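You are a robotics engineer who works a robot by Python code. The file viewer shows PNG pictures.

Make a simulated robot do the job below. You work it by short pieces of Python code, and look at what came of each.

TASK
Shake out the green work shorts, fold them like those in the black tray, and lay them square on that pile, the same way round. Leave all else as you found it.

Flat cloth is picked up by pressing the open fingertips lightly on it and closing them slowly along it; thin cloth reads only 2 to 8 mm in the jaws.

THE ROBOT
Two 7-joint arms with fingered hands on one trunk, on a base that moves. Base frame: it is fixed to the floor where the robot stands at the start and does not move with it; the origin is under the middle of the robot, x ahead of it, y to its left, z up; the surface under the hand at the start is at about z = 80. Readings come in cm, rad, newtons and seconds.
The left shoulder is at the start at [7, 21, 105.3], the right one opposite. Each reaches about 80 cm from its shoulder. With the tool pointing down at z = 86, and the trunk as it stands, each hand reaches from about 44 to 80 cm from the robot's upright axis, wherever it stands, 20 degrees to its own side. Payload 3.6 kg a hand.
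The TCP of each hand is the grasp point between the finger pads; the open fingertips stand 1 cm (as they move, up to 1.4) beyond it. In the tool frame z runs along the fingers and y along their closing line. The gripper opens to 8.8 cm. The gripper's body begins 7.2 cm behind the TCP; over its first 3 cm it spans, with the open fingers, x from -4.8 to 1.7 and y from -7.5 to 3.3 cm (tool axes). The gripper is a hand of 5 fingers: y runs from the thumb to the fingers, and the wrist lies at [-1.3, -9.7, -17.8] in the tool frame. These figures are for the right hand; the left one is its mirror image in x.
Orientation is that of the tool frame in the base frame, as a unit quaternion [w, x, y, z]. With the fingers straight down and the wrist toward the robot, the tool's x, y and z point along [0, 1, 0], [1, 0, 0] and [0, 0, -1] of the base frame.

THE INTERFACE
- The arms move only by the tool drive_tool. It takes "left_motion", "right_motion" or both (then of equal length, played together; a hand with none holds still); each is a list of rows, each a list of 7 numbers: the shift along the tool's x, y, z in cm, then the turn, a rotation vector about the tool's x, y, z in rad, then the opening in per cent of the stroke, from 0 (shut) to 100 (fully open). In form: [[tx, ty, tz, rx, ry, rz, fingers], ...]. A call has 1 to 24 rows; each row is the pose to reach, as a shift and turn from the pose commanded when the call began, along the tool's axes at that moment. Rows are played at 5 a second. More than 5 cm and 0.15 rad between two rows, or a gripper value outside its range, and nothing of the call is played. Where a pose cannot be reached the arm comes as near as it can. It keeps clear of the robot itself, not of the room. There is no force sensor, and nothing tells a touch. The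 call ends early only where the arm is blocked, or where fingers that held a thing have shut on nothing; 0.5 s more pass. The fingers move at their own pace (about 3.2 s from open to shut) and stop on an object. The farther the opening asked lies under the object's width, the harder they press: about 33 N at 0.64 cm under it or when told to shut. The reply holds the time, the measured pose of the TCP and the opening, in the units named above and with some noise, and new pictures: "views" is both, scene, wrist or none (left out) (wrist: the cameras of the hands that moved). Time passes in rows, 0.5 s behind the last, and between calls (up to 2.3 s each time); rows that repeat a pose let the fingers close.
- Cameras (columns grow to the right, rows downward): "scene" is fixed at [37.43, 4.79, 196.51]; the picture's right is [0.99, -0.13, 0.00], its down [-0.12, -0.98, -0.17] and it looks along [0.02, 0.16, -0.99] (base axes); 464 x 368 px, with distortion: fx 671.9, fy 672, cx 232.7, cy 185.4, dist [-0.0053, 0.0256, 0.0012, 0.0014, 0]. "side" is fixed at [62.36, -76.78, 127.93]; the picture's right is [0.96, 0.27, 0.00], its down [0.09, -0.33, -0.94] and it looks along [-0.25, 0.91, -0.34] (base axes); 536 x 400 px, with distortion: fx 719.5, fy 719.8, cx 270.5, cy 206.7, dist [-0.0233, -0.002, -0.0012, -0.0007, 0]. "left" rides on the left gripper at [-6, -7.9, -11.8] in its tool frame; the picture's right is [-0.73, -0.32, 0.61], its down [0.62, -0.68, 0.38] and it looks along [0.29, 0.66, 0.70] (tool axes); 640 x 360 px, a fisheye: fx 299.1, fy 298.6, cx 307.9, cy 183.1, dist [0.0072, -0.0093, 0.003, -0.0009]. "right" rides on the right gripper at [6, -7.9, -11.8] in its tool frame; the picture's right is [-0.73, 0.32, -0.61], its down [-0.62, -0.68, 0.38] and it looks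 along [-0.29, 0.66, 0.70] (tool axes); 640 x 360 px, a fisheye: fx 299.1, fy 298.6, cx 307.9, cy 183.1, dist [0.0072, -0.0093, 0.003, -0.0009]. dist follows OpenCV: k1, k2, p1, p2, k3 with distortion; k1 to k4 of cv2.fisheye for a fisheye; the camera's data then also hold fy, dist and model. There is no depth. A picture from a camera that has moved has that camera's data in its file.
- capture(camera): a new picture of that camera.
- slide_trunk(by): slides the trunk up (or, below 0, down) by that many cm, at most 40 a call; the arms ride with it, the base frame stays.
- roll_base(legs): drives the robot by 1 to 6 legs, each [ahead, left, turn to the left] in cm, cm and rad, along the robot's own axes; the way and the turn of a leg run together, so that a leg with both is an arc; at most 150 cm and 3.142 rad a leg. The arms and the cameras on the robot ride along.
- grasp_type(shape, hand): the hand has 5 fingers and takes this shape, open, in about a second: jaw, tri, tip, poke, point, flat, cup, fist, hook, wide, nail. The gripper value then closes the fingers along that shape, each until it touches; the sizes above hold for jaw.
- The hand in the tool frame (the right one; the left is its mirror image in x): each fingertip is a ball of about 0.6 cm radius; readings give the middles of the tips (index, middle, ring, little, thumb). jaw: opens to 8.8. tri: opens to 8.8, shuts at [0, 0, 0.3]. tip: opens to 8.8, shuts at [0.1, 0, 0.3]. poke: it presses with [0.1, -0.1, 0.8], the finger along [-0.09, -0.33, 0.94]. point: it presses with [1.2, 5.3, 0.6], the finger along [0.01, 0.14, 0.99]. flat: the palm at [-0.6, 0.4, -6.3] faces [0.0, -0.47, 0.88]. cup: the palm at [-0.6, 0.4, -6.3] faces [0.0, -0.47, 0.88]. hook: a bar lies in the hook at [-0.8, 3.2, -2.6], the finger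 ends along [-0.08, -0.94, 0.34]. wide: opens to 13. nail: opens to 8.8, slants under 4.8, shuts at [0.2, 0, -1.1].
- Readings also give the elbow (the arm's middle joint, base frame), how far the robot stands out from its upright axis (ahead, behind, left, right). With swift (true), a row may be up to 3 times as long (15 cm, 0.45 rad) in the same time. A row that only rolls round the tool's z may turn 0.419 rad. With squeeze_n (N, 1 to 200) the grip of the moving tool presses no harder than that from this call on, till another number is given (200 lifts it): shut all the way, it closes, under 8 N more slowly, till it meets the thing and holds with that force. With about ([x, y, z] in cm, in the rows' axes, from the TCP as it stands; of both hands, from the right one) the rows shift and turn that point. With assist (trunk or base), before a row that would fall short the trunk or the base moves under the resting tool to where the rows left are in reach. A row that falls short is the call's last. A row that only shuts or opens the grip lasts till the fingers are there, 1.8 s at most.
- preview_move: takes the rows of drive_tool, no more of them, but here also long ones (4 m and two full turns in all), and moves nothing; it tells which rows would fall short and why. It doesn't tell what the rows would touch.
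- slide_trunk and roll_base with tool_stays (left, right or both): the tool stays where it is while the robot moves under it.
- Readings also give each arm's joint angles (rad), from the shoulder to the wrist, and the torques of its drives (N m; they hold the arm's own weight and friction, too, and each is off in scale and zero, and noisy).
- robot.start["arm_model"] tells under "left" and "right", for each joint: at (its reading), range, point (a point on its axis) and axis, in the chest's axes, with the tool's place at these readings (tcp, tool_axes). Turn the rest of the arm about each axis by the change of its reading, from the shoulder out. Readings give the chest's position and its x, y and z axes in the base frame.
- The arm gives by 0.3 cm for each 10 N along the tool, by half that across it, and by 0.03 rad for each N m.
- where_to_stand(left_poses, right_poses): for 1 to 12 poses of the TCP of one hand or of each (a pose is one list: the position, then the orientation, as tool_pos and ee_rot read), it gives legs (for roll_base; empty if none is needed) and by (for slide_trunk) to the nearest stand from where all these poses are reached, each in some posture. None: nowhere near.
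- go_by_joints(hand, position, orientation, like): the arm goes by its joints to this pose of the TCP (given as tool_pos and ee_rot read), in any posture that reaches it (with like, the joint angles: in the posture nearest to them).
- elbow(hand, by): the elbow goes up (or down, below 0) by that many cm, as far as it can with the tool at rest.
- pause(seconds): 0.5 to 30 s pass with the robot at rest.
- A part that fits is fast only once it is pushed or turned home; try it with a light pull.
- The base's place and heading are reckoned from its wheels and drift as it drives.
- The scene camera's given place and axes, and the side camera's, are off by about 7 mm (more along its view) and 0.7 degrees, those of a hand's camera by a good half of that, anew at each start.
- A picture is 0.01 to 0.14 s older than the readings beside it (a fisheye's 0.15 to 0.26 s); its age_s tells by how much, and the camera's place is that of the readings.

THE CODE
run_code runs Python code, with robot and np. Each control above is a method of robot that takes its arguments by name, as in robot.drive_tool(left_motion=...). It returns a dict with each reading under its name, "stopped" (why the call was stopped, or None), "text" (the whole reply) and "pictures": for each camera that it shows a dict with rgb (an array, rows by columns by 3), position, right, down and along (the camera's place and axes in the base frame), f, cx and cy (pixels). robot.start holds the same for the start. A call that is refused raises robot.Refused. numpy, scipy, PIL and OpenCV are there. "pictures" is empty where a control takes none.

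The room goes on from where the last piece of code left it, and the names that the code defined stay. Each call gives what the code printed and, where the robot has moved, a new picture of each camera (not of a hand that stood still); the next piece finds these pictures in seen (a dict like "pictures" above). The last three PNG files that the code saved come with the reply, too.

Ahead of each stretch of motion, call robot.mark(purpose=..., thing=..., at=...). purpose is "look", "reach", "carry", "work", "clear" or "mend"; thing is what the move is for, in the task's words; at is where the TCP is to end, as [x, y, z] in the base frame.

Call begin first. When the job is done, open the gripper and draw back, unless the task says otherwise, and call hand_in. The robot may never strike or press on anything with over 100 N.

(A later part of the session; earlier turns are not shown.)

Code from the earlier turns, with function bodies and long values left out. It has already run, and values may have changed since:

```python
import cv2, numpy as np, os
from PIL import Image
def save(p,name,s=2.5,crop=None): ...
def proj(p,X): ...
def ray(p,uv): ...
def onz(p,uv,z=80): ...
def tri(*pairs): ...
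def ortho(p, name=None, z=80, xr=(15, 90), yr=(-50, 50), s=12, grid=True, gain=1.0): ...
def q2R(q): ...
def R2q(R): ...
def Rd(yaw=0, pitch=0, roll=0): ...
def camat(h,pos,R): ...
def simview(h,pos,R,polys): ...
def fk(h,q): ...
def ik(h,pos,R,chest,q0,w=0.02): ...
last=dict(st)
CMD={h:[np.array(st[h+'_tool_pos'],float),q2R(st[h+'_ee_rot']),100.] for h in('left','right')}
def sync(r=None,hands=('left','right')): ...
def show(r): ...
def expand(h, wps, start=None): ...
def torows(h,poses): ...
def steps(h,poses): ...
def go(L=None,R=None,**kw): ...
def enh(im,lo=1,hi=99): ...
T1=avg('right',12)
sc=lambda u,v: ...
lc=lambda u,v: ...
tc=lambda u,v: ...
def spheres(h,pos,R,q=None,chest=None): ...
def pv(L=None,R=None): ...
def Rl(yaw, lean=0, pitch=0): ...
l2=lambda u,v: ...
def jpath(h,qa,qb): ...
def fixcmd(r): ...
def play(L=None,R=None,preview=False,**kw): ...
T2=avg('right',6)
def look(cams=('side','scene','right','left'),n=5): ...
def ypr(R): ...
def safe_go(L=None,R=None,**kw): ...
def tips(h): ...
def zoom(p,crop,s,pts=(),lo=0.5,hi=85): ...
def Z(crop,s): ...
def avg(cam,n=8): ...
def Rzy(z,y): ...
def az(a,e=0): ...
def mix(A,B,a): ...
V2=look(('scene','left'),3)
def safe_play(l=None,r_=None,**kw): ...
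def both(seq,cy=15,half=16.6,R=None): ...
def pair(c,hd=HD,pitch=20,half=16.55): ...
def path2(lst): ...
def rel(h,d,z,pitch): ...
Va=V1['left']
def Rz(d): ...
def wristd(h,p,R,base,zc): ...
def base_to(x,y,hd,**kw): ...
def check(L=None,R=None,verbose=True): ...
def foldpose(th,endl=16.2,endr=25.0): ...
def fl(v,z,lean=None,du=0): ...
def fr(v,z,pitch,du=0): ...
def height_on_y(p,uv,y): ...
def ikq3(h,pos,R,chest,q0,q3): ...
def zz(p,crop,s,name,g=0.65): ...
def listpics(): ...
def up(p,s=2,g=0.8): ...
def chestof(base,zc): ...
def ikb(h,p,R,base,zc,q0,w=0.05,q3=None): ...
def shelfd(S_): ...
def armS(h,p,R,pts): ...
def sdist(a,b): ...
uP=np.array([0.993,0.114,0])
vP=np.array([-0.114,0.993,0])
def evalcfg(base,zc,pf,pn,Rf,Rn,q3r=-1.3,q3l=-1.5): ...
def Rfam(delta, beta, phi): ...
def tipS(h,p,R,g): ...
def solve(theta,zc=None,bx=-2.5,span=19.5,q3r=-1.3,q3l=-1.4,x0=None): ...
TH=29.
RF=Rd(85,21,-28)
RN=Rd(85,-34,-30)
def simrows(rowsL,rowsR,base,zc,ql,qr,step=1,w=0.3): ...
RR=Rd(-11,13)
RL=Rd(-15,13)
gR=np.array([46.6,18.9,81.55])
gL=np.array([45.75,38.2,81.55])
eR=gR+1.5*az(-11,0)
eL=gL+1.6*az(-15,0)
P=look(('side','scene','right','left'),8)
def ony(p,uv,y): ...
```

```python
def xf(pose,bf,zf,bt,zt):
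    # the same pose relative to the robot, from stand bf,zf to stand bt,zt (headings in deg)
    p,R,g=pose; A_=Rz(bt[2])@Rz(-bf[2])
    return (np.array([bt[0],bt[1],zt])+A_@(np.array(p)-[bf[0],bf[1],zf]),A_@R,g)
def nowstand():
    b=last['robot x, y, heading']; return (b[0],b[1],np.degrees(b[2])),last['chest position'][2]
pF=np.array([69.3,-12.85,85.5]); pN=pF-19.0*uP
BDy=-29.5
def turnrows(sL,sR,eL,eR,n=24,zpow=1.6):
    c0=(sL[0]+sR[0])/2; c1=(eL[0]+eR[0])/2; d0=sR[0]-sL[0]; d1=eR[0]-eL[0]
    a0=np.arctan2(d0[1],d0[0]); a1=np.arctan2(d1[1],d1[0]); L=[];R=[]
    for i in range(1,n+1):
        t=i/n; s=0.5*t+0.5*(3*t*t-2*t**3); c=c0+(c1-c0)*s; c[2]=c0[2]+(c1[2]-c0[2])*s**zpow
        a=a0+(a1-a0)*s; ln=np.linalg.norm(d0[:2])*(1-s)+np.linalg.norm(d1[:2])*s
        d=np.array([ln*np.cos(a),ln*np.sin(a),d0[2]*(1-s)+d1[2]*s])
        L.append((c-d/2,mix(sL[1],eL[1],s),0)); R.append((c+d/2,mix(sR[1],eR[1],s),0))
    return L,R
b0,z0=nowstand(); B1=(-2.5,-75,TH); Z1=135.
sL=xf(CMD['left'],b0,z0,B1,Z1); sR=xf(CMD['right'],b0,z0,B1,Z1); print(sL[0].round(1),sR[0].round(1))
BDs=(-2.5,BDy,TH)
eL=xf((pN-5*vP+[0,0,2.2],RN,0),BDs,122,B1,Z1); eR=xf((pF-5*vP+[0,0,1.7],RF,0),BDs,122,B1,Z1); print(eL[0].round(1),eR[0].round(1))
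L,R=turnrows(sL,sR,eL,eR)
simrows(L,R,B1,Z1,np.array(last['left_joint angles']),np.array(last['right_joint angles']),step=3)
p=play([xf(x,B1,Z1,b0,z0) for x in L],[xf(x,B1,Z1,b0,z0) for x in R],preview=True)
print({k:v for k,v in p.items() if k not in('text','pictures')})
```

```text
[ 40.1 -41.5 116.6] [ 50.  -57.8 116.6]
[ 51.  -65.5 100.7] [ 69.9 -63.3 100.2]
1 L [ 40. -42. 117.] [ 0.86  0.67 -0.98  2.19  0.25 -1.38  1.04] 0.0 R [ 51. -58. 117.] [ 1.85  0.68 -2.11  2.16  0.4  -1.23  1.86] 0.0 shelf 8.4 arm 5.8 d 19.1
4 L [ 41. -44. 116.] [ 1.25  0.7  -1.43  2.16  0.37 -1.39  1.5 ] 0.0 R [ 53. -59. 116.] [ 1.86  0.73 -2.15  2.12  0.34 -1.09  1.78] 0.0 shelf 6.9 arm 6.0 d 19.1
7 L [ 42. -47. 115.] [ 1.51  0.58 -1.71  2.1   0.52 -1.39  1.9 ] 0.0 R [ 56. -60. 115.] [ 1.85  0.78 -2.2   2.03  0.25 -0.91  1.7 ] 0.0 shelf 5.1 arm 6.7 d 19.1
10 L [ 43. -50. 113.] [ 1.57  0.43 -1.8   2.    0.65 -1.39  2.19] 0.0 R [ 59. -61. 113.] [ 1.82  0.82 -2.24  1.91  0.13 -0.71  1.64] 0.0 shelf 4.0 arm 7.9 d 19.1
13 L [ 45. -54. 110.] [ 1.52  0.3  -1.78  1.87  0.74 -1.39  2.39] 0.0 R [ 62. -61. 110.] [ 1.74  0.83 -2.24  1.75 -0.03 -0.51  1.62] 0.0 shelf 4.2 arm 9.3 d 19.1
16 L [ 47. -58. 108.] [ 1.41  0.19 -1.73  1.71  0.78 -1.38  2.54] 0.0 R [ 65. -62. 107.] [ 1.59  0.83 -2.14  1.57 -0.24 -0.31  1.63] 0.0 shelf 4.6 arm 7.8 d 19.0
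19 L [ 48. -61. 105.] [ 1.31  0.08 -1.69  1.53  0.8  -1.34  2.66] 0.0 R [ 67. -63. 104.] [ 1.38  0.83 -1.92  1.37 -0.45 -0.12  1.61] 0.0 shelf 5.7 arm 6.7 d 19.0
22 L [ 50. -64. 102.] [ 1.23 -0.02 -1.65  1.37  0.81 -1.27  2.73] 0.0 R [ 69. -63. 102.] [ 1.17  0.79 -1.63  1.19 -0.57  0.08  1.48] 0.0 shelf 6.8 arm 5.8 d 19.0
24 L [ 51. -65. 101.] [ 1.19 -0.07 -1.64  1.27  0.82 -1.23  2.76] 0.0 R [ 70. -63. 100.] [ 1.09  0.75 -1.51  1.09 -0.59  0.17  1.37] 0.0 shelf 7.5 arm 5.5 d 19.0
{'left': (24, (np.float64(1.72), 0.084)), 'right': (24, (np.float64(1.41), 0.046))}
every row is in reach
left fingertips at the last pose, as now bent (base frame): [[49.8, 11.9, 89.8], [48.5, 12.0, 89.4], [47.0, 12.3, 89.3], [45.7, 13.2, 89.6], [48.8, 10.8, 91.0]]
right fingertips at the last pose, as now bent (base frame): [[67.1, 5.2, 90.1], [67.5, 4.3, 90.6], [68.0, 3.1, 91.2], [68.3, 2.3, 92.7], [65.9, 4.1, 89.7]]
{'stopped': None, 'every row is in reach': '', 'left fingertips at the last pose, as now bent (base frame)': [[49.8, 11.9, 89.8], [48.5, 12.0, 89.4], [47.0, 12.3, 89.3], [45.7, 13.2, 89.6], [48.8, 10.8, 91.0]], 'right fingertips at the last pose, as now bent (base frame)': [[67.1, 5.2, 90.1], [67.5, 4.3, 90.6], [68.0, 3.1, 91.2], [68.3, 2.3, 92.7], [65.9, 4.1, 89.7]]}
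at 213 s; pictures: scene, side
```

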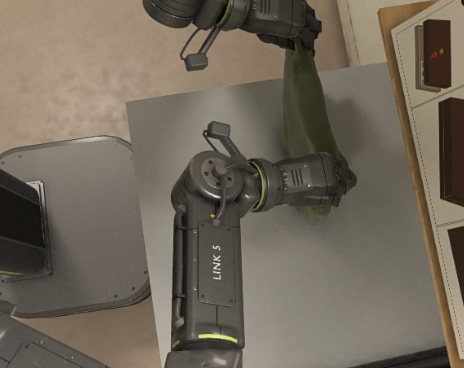

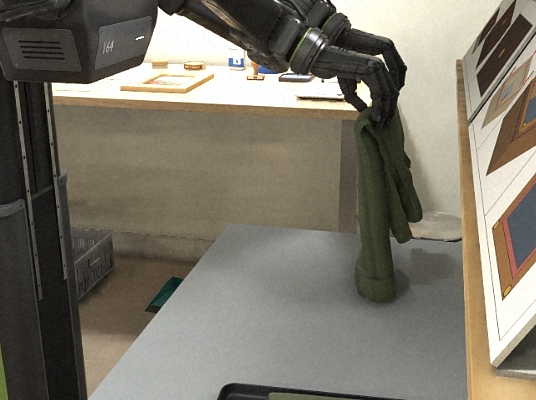

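```python
robot.mark(purpose='carry',thing='folded green work shorts',at=[48.5,-57.8,116.6])
r=robot.slide_trunk(by=10); last.update(r); sync(); show(r)
if not r['stopped']:
    r=base_to(-4,-75,TH)
P=look(('side','scene','right','left'),6)
Image.fromarray(up(P['right'])).save('a.png'); Image.fromarray(up(P['left'])).save('b.png')
```

```text
t 215.3 stopped: None
left [50.61, 37.75, 116.4] cmd [ 50.61  37.75 116.4 ] angerr 0.000 w 0.69 q [0.873, 0.686, -0.998, 2.201, 0.257, -1.372, 1.016] elb [24.0, 67.4, 119.7] tq [11.07, 2.0, 5.6, 2.26, -0.73, 0.3, -0.05]
right [51.51, 18.7, 116.39] cmd [ 51.51  18.7  116.39] angerr 0.000 w 0.28 q [1.862, 0.672, -2.108, 2.187, 0.415, -1.264, 1.881] elb [29.5, -9.3, 140.7] tq [13.18, 0.43, 7.19, -0.54, -0.56, -0.35, 0.07]
chest [-2.47, 28.46, 134.75] base [-2.87, 28.36, 0.012]
t 221.2 stopped: None
left [40.39, -40.86, 116.47] cmd [ 40.39 -40.86 116.47] angerr 0.000 w 0.52 q [0.869, 0.688, -0.997, 2.204, 0.251, -1.368, 1.019] elb [2.8, -27.7, 119.7] tq [10.03, 2.53, 5.4, 2.44, -0.81, 0.39, 0.06]
right [50.32, -57.09, 116.44] cmd [ 50.32 -57.09 116.44] angerr 0.000 w 0.25 q [1.864, 0.672, -2.108, 2.189, 0.415, -1.264, 1.881] elb [44.5, -92.3, 140.7] tq [12.87, 0.11, 7.02, -0.14, -0.59, -0.35, 0.1]
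chest [-1.72, -74.42, 134.74] base [-1.99, -74.83, 0.511]
at 222 s; pictures: scene, right, left, side, a.png, b.png
```

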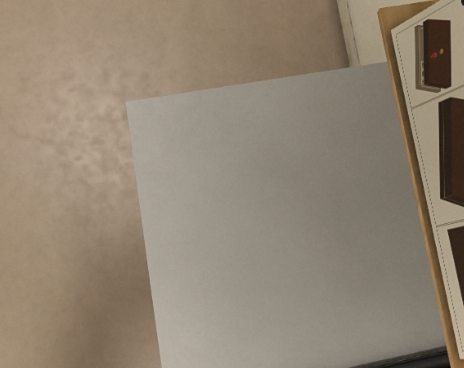

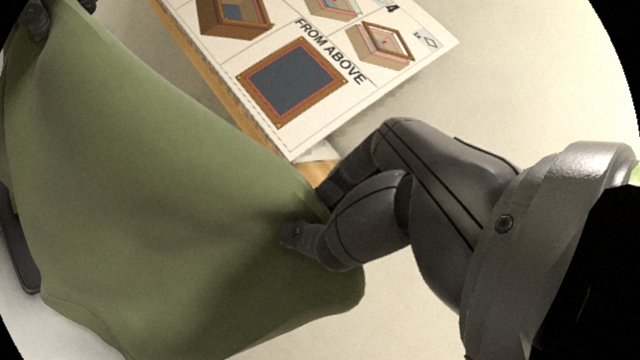

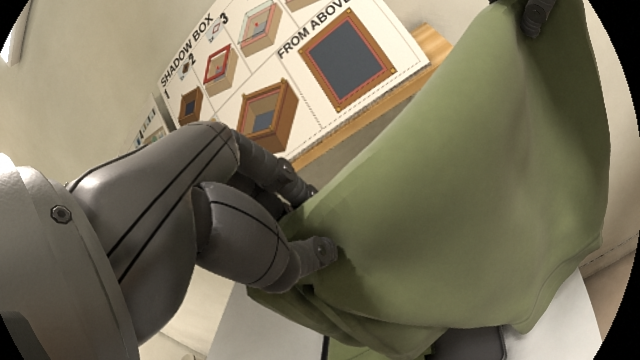

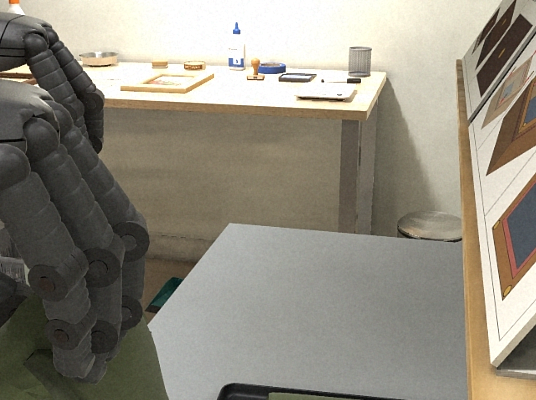

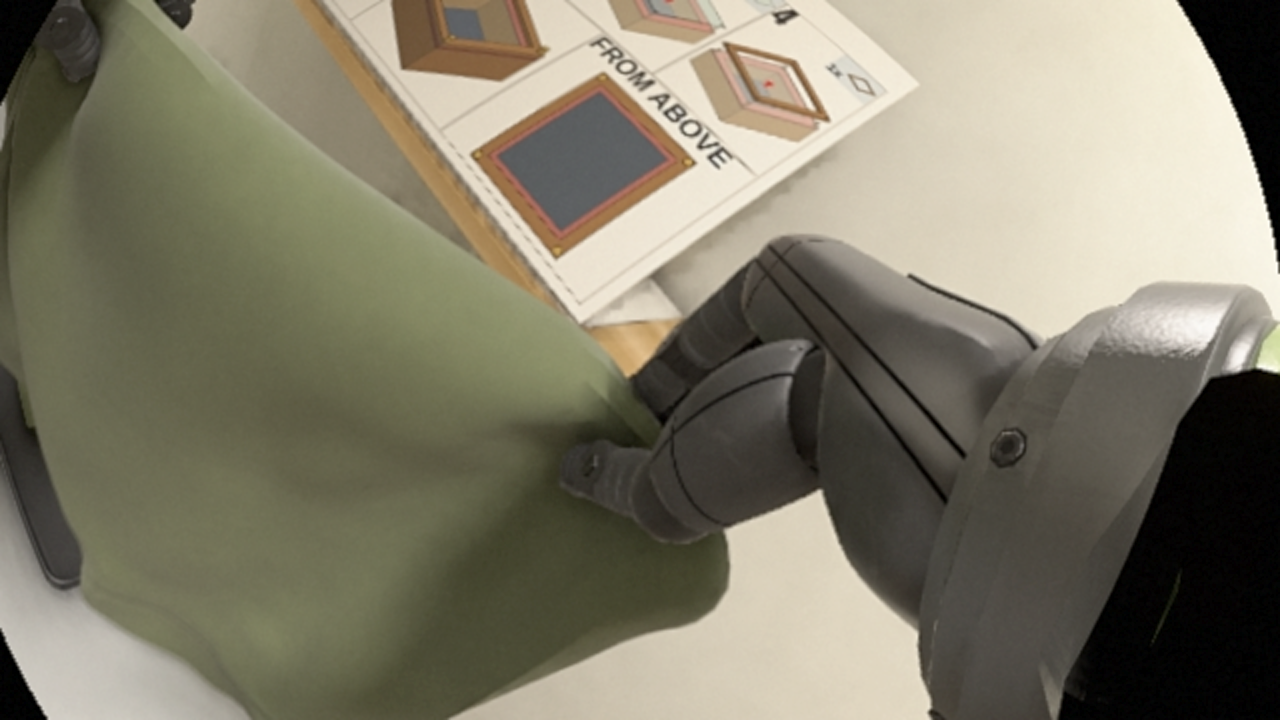

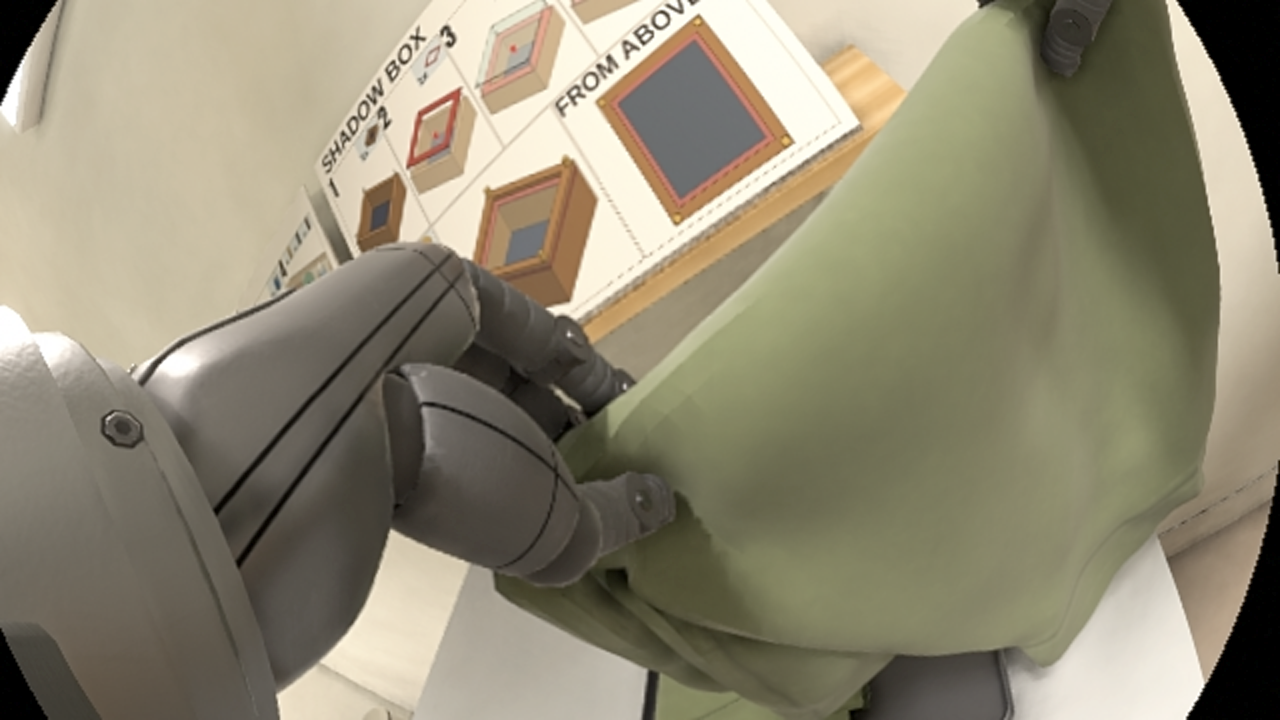

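```python
sc=np.array(P['side']['position'])
for nm,p_ in (('V2',V2['left']),('Va',Va),('now L',P['left']),('now R',P['right']),('T2',T2)): print(nm,proj(p_,sc).round(0))
u=proj(V2['left'],sc).astype(int); im=np.asarray(V2['left']['rgb']).copy(); cv2.circle(im,(int(u[0]),int(u[1])),14,(255,0,0),1)
Image.fromarray(cv2.resize(im[max(0,u[1]-60):u[1]+100,u[0]-90:u[0]+90],None,fx=4,fy=4,interpolation=cv2.INTER_CUBIC)).save('a.png')
im=cv2.resize(np.asarray(P['side']['rgb']),None,fx=2,fy=2,interpolation=cv2.INTER_CUBIC); im=((im/255)**0.6*255).astype(np.uint8)
for h in ('left','right'):
    for t in tips(h):
        u=proj(P['side'],np.array(t))*2+0.5; cv2.drawMarker(im,(int(u[0]),int(u[1])),(255,0,0),cv2.MARKER_CROSS,10,1)
Image.fromarray(im[:,:500]).save('b.png')
Image.fromarray(np.hstack([ortho(P['left'],z=81.3,xr=(20,85),yr=(-62,-5),s=10),ortho(T2,z=81.3,xr=(20,85),yr=(-62,-5),s=10,gain=1.2)])).save('c.png')
print('board corner now',tri((P['left'],(861/2,129/2)),(P['right'],(583/2,323/2))),'T1',proj(T1,tri((P['left'],(861/2,129/2)),(P['right'],(583/2,323/2)))[0]).round(0))
```

```text
V2 [455. 103.]
Va [164. -25.]
now L [ 528. -165.]
now R [574. 289.]
T2 [586. 244.]
board corner now (array([ 66.13, -49.25, 111.75]), [0.42, 0.42]) T1 [506. 127.]
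at 222 s; pictures: a.png, b.png, c.png
```

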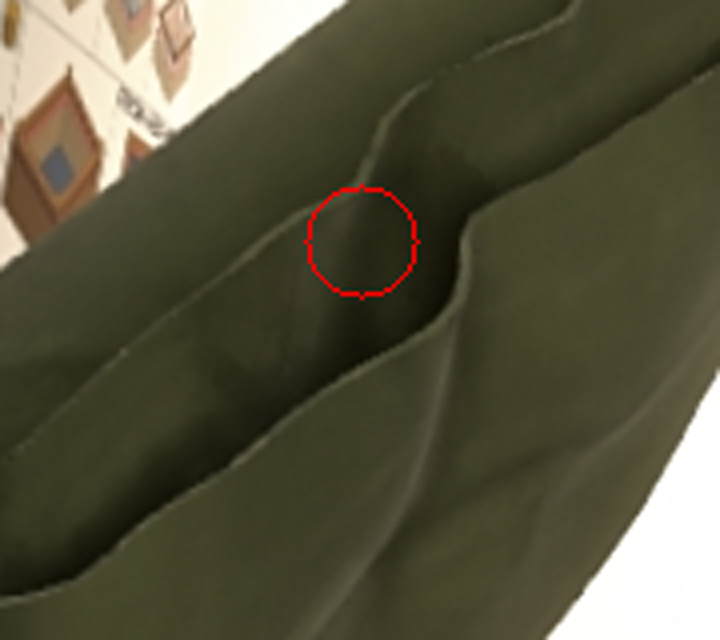

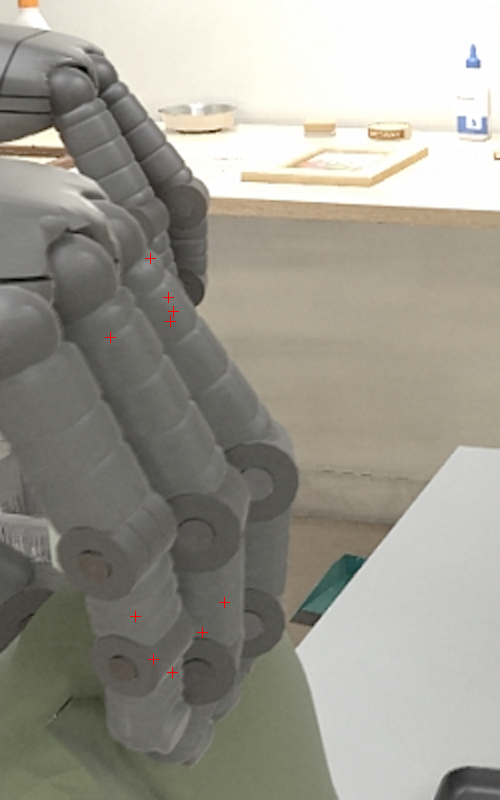

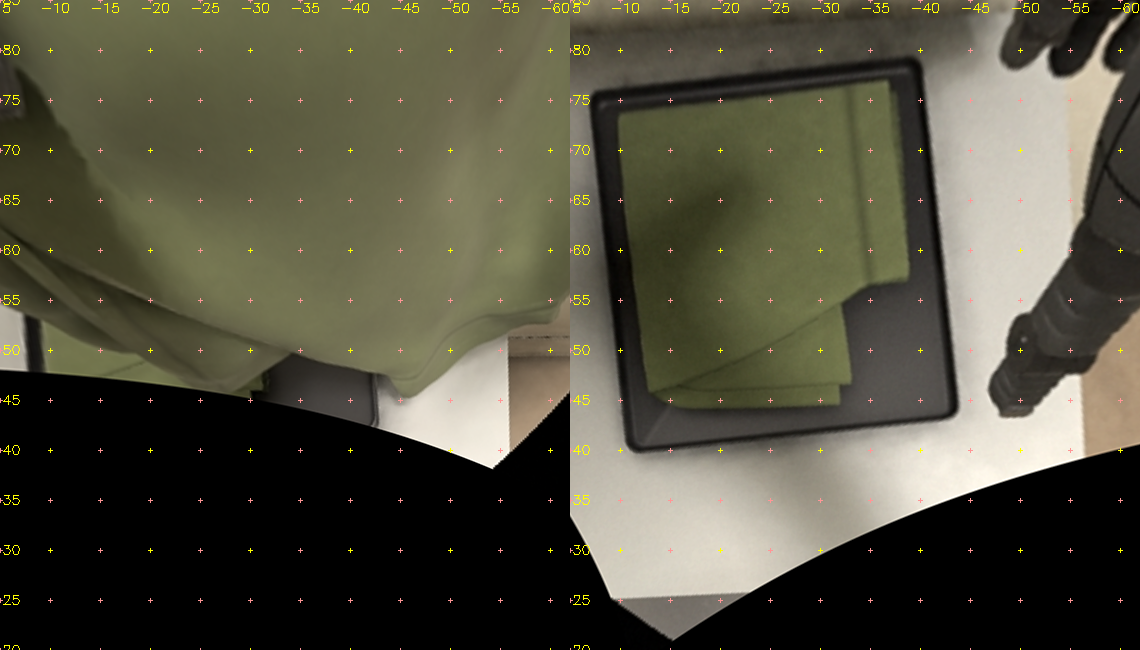

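```python
print('shelf back corner',onz(P['left'],(851/2,46/2),111).round(1))
b1,z1=nowstand(); BDs=(-4,-29.5,b1[2]); ZC=121.
eL=xf((pN-5*vP+[0,0,2.4],RN,0),BDs,ZC,b1,z1); eR=xf((pF-5*vP+[0,0,1.6],RF,0),BDs,ZC,b1,z1); print(eL[0].round(1),eR[0].round(1))
L,R=turnrows(CMD['left'],CMD['right'],eL,eR,n=20)
simrows(L,R,b1,z1,np.array(last['left_joint angles']),np.array(last['right_joint angles']),step=4)
robot.mark(purpose='carry',thing='folded green work shorts',at=eR[0].round(1).tolist())
r=safe_play(L,R)
P=look(('side','scene','right','left'),6)
zz(P['side'],(0,0,536,400),2,'c.png')
```

```text
shelf back corner [ 86.6 -52.5 111. ]
[ 53.  -65.3 101.6] [ 71.9 -63.1 100.8]
1 L [ 41. -41. 116.] [ 0.86  0.67 -0.99  2.19  0.26 -1.39  1.05] 0.0 R [ 51. -57. 116.] [ 1.86  0.67 -2.12  2.15  0.41 -1.22  1.86] 0.0 shelf 7.6 arm 5.7 d 19.0
5 L [ 42. -45. 115.] [ 1.45  0.62 -1.63  2.11  0.47 -1.39  1.76] 0.0 R [ 56. -59. 115.] [ 1.87  0.76 -2.19  2.06  0.29 -0.97  1.72] 0.0 shelf 4.8 arm 6.3 d 19.0
9 L [ 45. -51. 113.] [ 1.56  0.39 -1.78  1.94  0.69 -1.39  2.22] 0.0 R [ 61. -60. 112.] [ 1.81  0.81 -2.25  1.85  0.1  -0.64  1.63] 0.0 shelf 3.3 arm 8.3 d 19.0
13 L [ 48. -57. 108.] [ 1.43  0.18 -1.71  1.69  0.79 -1.39  2.49] 0.0 R [ 66. -62. 108.] [ 1.63  0.83 -2.16  1.56 -0.19 -0.31  1.62] 0.0 shelf 4.2 arm 7.9 d 19.0
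17 L [ 51. -63. 104.] [ 1.28 -0.   -1.64  1.39  0.83 -1.31  2.65] 0.0 R [ 70. -63. 103.] [ 1.29  0.8  -1.77  1.23 -0.46  0.02  1.51] 0.0 shelf 6.0 arm 6.2 d 19.0
20 L [ 53. -65. 102.] [ 1.2  -0.11 -1.61  1.2   0.85 -1.23  2.71] 0.0 R [ 72. -63. 101.] [ 1.12  0.73 -1.53  1.02 -0.5   0.22  1.31] 0.0 shelf 7.1 arm 5.4 d 19.0
left shelf min 12.0 at row 14 body over table 19.3 ikerr 0.00
right shelf min 3.2 at row 8 body over table 23.1 ikerr 0.00
arm-arm [6, 6, 6, 6, 6, 7, 7, 8, 8, 9, 9, 8, 8, 7, 7, 7, 6, 6, 6, 5]
{'left': (20, (np.float64(2.08), 0.1)), 'right': (20, (np.float64(1.74), 0.055))}
every row is in reach
left fingertips at the last pose, as now bent (base frame): [[54.0, -64.5, 101.0], [52.4, -65.0, 100.4], [51.0, -65.5, 100.2], [49.4, -65.3, 100.6], [53.2, -66.0, 102.0]]
right fingertips at the last pose, as now bent (base frame): [[72.1, -62.1, 100.8], [72.9, -62.8, 101.2], [73.9, -63.6, 101.8], [74.5, -64.1, 103.3], [71.6, -63.5, 100.4]]
t 226.8 stopped: None
left [53.16, -65.54, 101.53] cmd [ 53.01 -65.31 101.64] angerr 0.005 w 0.44 q [1.218, -0.124, -1.623, 1.201, 0.855, -1.234, 2.723] elb [21.5, -44.9, 124.2] tq [12.38, -3.14, 5.24, 2.02, -0.04, 0.22, -0.06]
right [71.97, -63.39, 100.71] cmd [ 71.88 -63.14 100.84] angerr 0.004 w 0.22 q [1.122, 0.757, -1.525, 1.044, -0.504, 0.22, 1.314] elb [42.8, -95.3, 124.3] tq [14.79, 2.87, 6.96, -0.25, 0.38, -0.6, -0.06]
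chest [-1.47, -74.71, 134.7] base [-1.99, -74.84, 0.511]
at 228 s; pictures: scene, right, left, side, c.png
```

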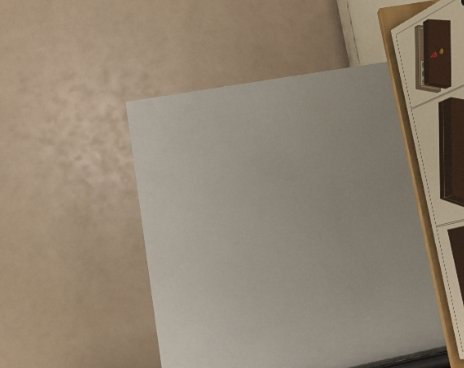

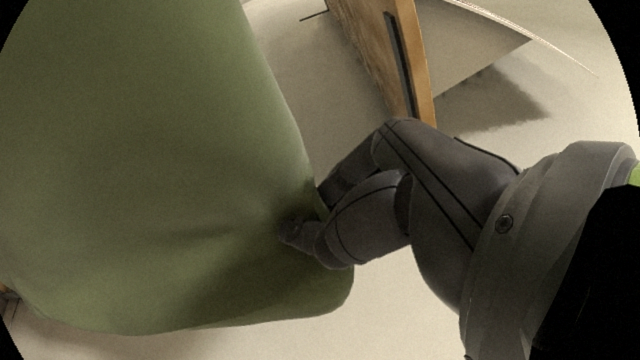

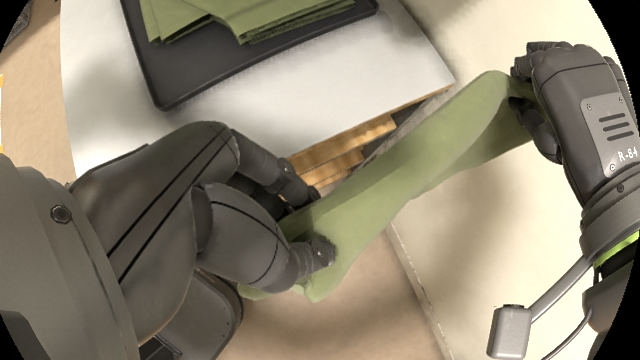

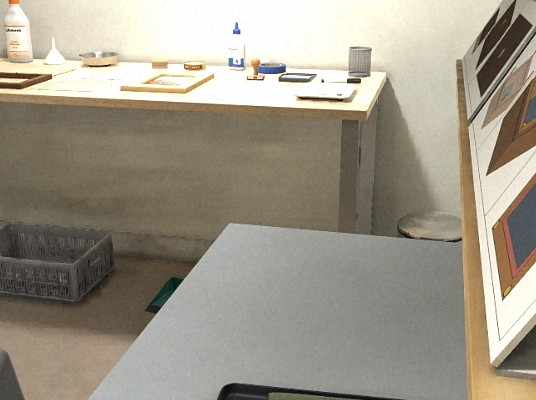

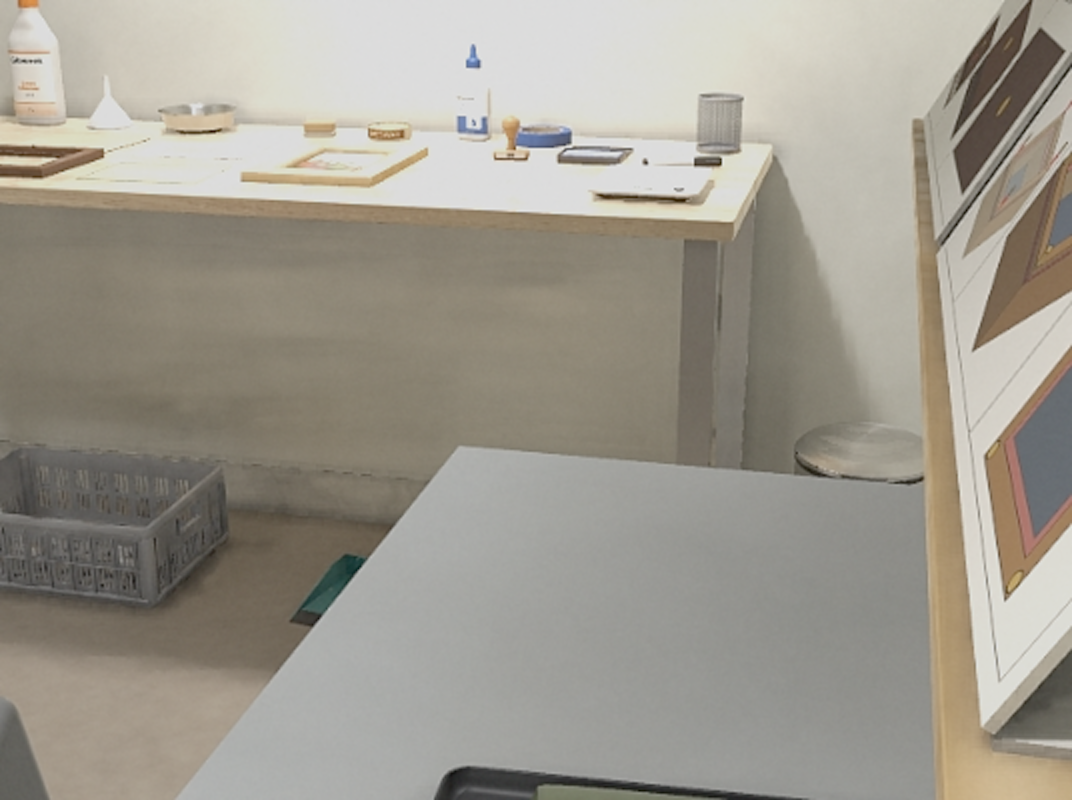

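```python
a=ortho(P['left'],z=81.3,xr=(30,88),yr=(-62,-15),s=14); b=ortho(T1,z=81.3,xr=(30,88),yr=(-62,-15),s=14,gain=1.3)
Image.fromarray(np.hstack([a,b])).save('a.png')
Image.fromarray(up(P['left'])).save('b.png')
PL1=P['left']; print(np.round(PL1['position'],1))
```

```text
[ 52.7 -64.8 116.9]
at 228 s; pictures: a.png, b.png
```

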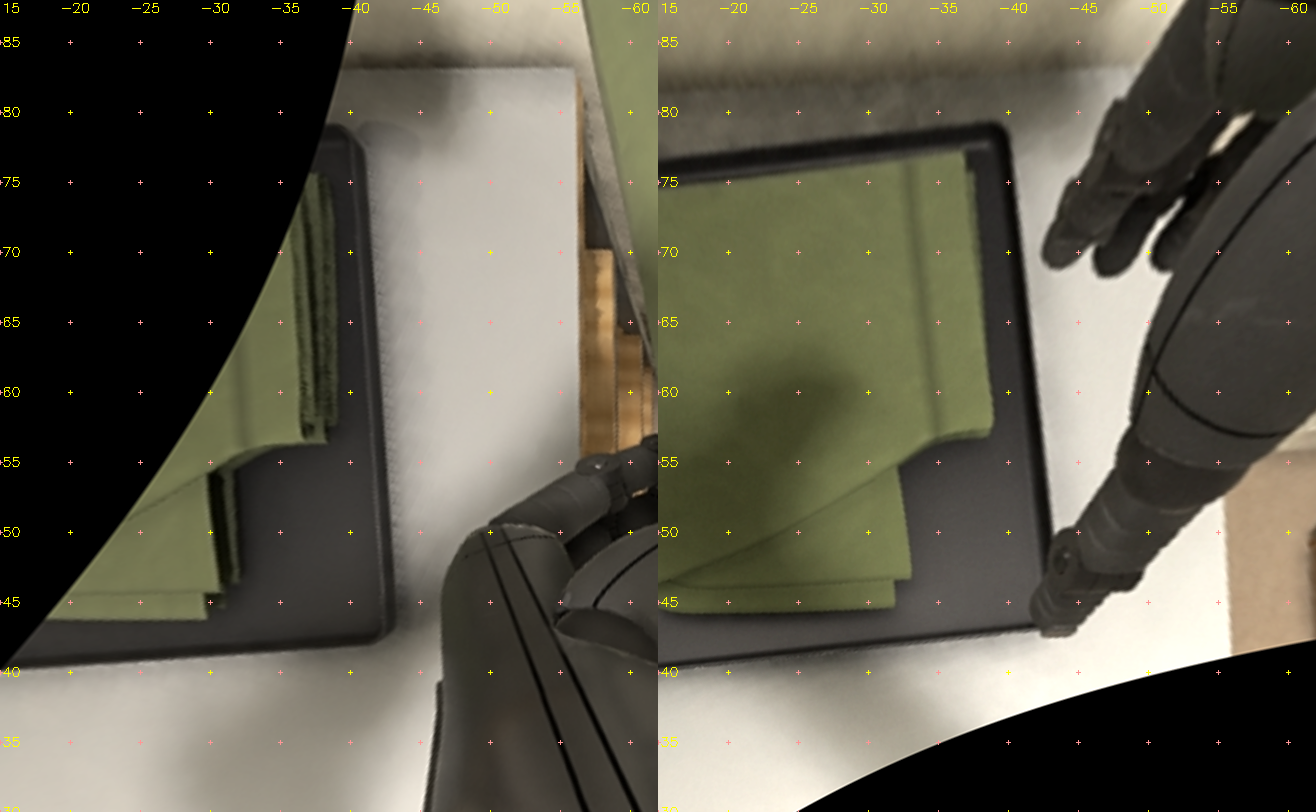

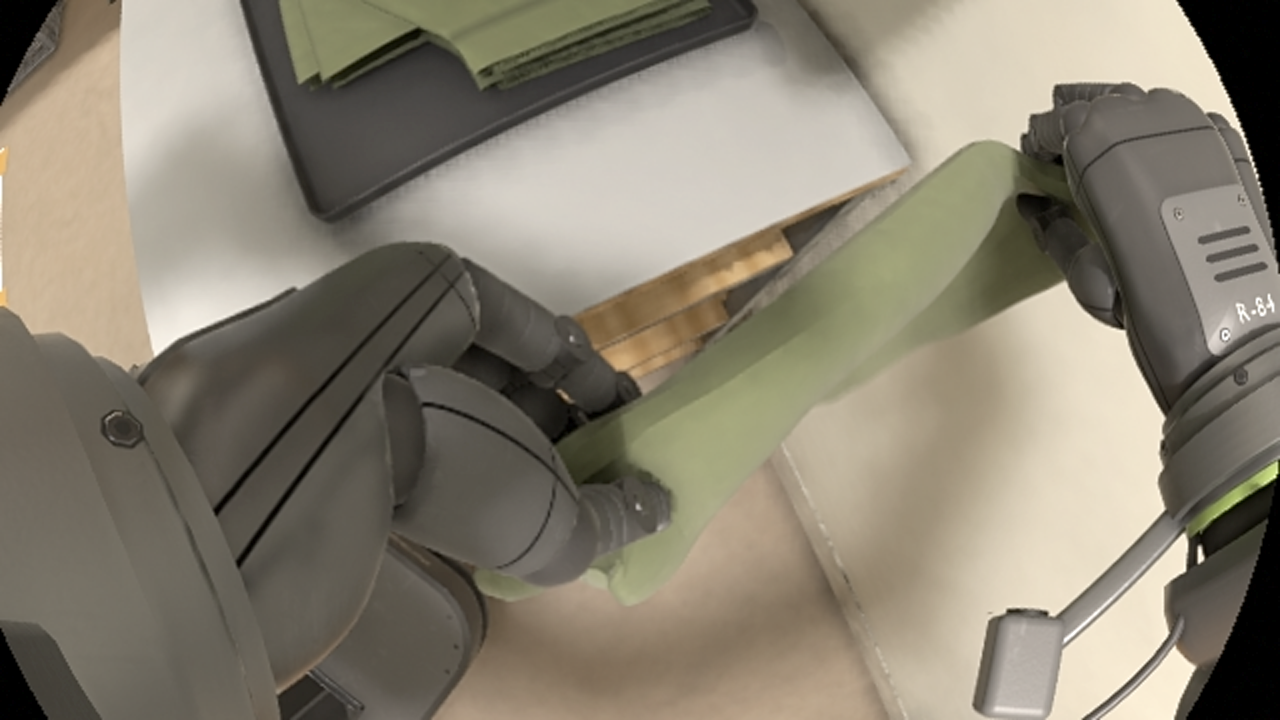

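```python
robot.mark(purpose='carry',thing='folded green work shorts',at=[69.9,-17.8,87.1])
r=robot.slide_trunk(by=-13.5); last.update(r); sync(); show(r)
check([CMD['left']],[CMD['right']])
b1,z1=nowstand()
ptsR=fk('right',np.array(last['right_joint angles']))[2]@np.array(last['chest axes'])+np.array(last['chest position'])
sh=np.array([-2,45.3,0]); print('shelf at end',shelfd([(c+sh,r_) for c,r_ in armS('right',CMD['right'][0],CMD['right'][1],ptsR)]),'mid',shelfd([(c+sh*0.6,r_) for c,r_ in armS('right',CMD['right'][0],CMD['right'][1],ptsR)]))
ok=min(shelfd([(c+sh*a_,r_) for c,r_ in armS('right',CMD['right'][0],CMD['right'][1],ptsR)]) for a_ in np.linspace(0,1,10))
if ok>2.3 and not r['stopped']:
    r=base_to(-4,-29.8,b1[2])
P=look(('side','scene','right','left'),6)
Image.fromarray(up(P['left'])).save('b.png'); Image.fromarray(up(P['right'])).save('a.png')
```

```text
t 230.1 stopped: None
left [53.12, -65.51, 88.11] cmd [ 53.12 -65.51  88.11] angerr 0.000 w 0.44 q [1.218, -0.126, -1.623, 1.194, 0.857, -1.234, 2.721] elb [21.5, -45.0, 110.8] tq [12.0, -3.34, 5.15, 1.63, -0.11, 0.21, -0.12]
right [71.87, -63.37, 87.27] cmd [ 71.87 -63.37  87.27] angerr 0.000 w 0.22 q [1.117, 0.756, -1.52, 1.042, -0.508, 0.22, 1.312] elb [42.8, -95.3, 110.8] tq [14.52, 2.97, 7.53, -0.5, 0.44, -0.5, -0.06]
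chest [-1.59, -74.7, 121.32] base [-1.99, -74.84, 0.511]
left shelf min 15.0 at row 1 body over table 5.8 ikerr 0.00
right shelf min 16.1 at row 1 body over table 9.6 ikerr 0.00
arm-arm [5]
shelf at end 4.100186901061608 mid 4.079066984400834
t 233.3 stopped: None
left [51.07, -22.09, 88.1] cmd [ 51.07 -22.09  88.1 ] angerr 0.000 w 0.44 q [1.216, -0.124, -1.623, 1.196, 0.855, -1.232, 2.719] elb [19.4, -1.8, 110.7] tq [12.04, -3.82, 4.66, 1.65, 0.05, 0.06, -0.07]
right [69.89, -19.82, 87.31] cmd [ 69.89 -19.82  87.31] angerr 0.000 w 0.22 q [1.119, 0.754, -1.522, 1.04, -0.508, 0.222, 1.314] elb [41.0, -52.0, 110.8] tq [14.49, 3.36, 6.49, -0.13, 0.44, -0.52, -0.02]
chest [-3.55, -31.64, 121.32] base [-3.94, -31.94, 0.52]
at 233 s; pictures: scene, right, left, side, b.png, a.png
```

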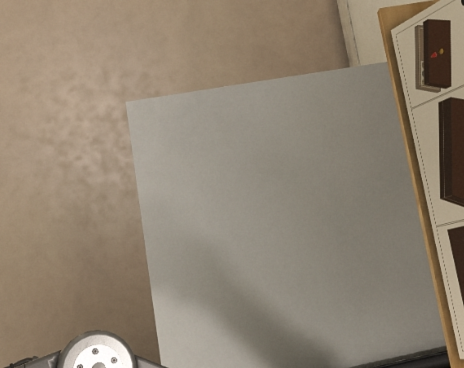

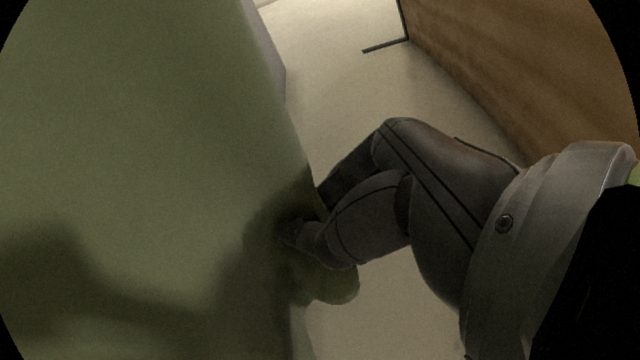

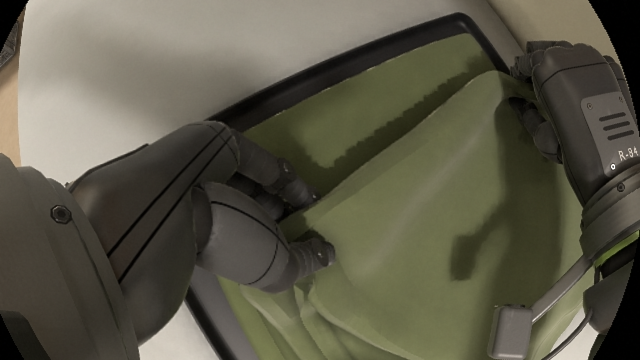

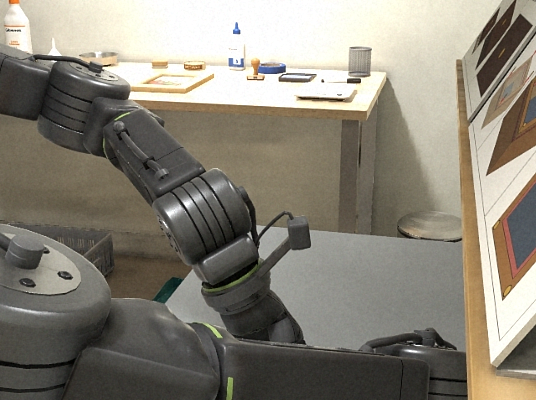

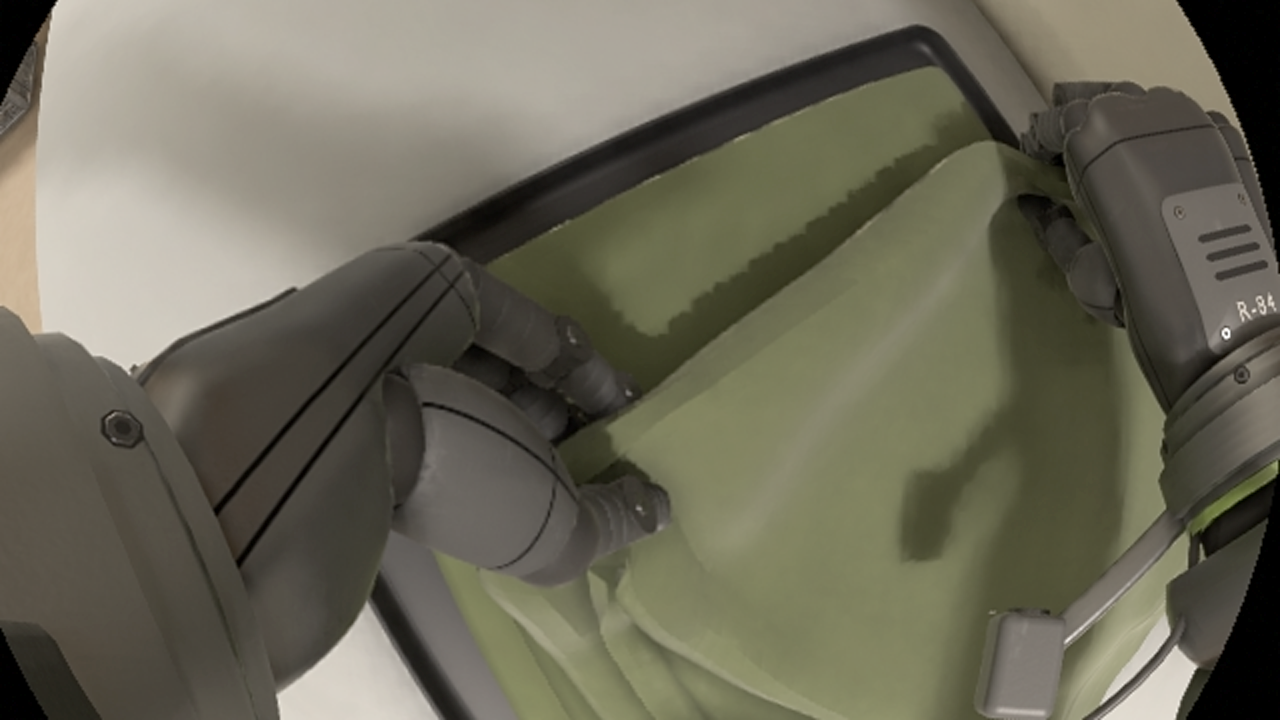

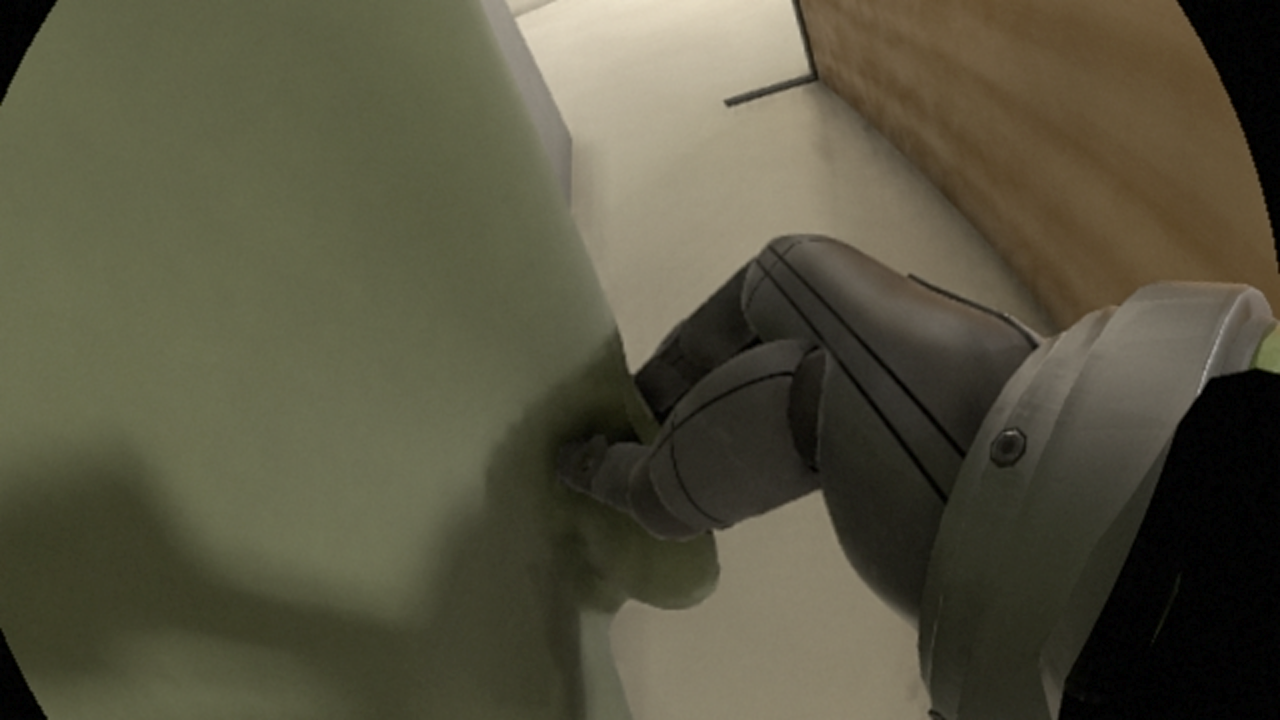

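```python
PL2=P['left']; print(np.round(PL2['position'],1))
a=ortho(PL2,z=82.9,xr=(38,82),yr=(-45,-2),s=15); b=ortho(T1,z=82.9,xr=(38,82),yr=(-45,-2),s=15,gain=1.3)
Image.fromarray(np.hstack([a,b])).save('a.png')
ortho(PL2,'b.png',z=87,xr=(42,78),yr=(-42,-6),s=24,gain=1.1)
for nm,uv in (('pile corner',(939/2,66/2)),('left edge',(660/2,174/2)),('left edge',(520/2,247/2)),('far edge',(990/2,135/2)),('near edge',(440/2,560/2)),('near edge',(515/2,715/2))):
    print(nm,onz(PL2,uv,82.9).round(1))
print('far C corner of piece', tri((P['right'],(718/2,575/2)),(P['left'],(1100/2,215/2))))
Image.fromarray(np.hstack([ortho(P['scene'],z=81.3,xr=(38,75),yr=(-14,2),s=20,gain=1.3),ortho(robot.start['pictures']['scene'],z=81.3,xr=(38,75),yr=(-14,2),s=20,gain=1.3)])).save('c.png')
```

```text
[ 50.6 -21.4 103.4]
pile corner [ 73.5 -12.2  82.9]
left edge [ 57.5 -12.9  82.9]
left edge [ 51.5 -13.4  82.9]
far edge [ 73.8 -16.4  82.9]
near edge [ 44.3 -22.4  82.9]
near edge [ 44.1 -28.7  82.9]
far C corner of piece (array([ 70.73, -22.55,  89.31]), [0.62, 0.62])
at 233 s; pictures: a.png, b.png, c.png
```

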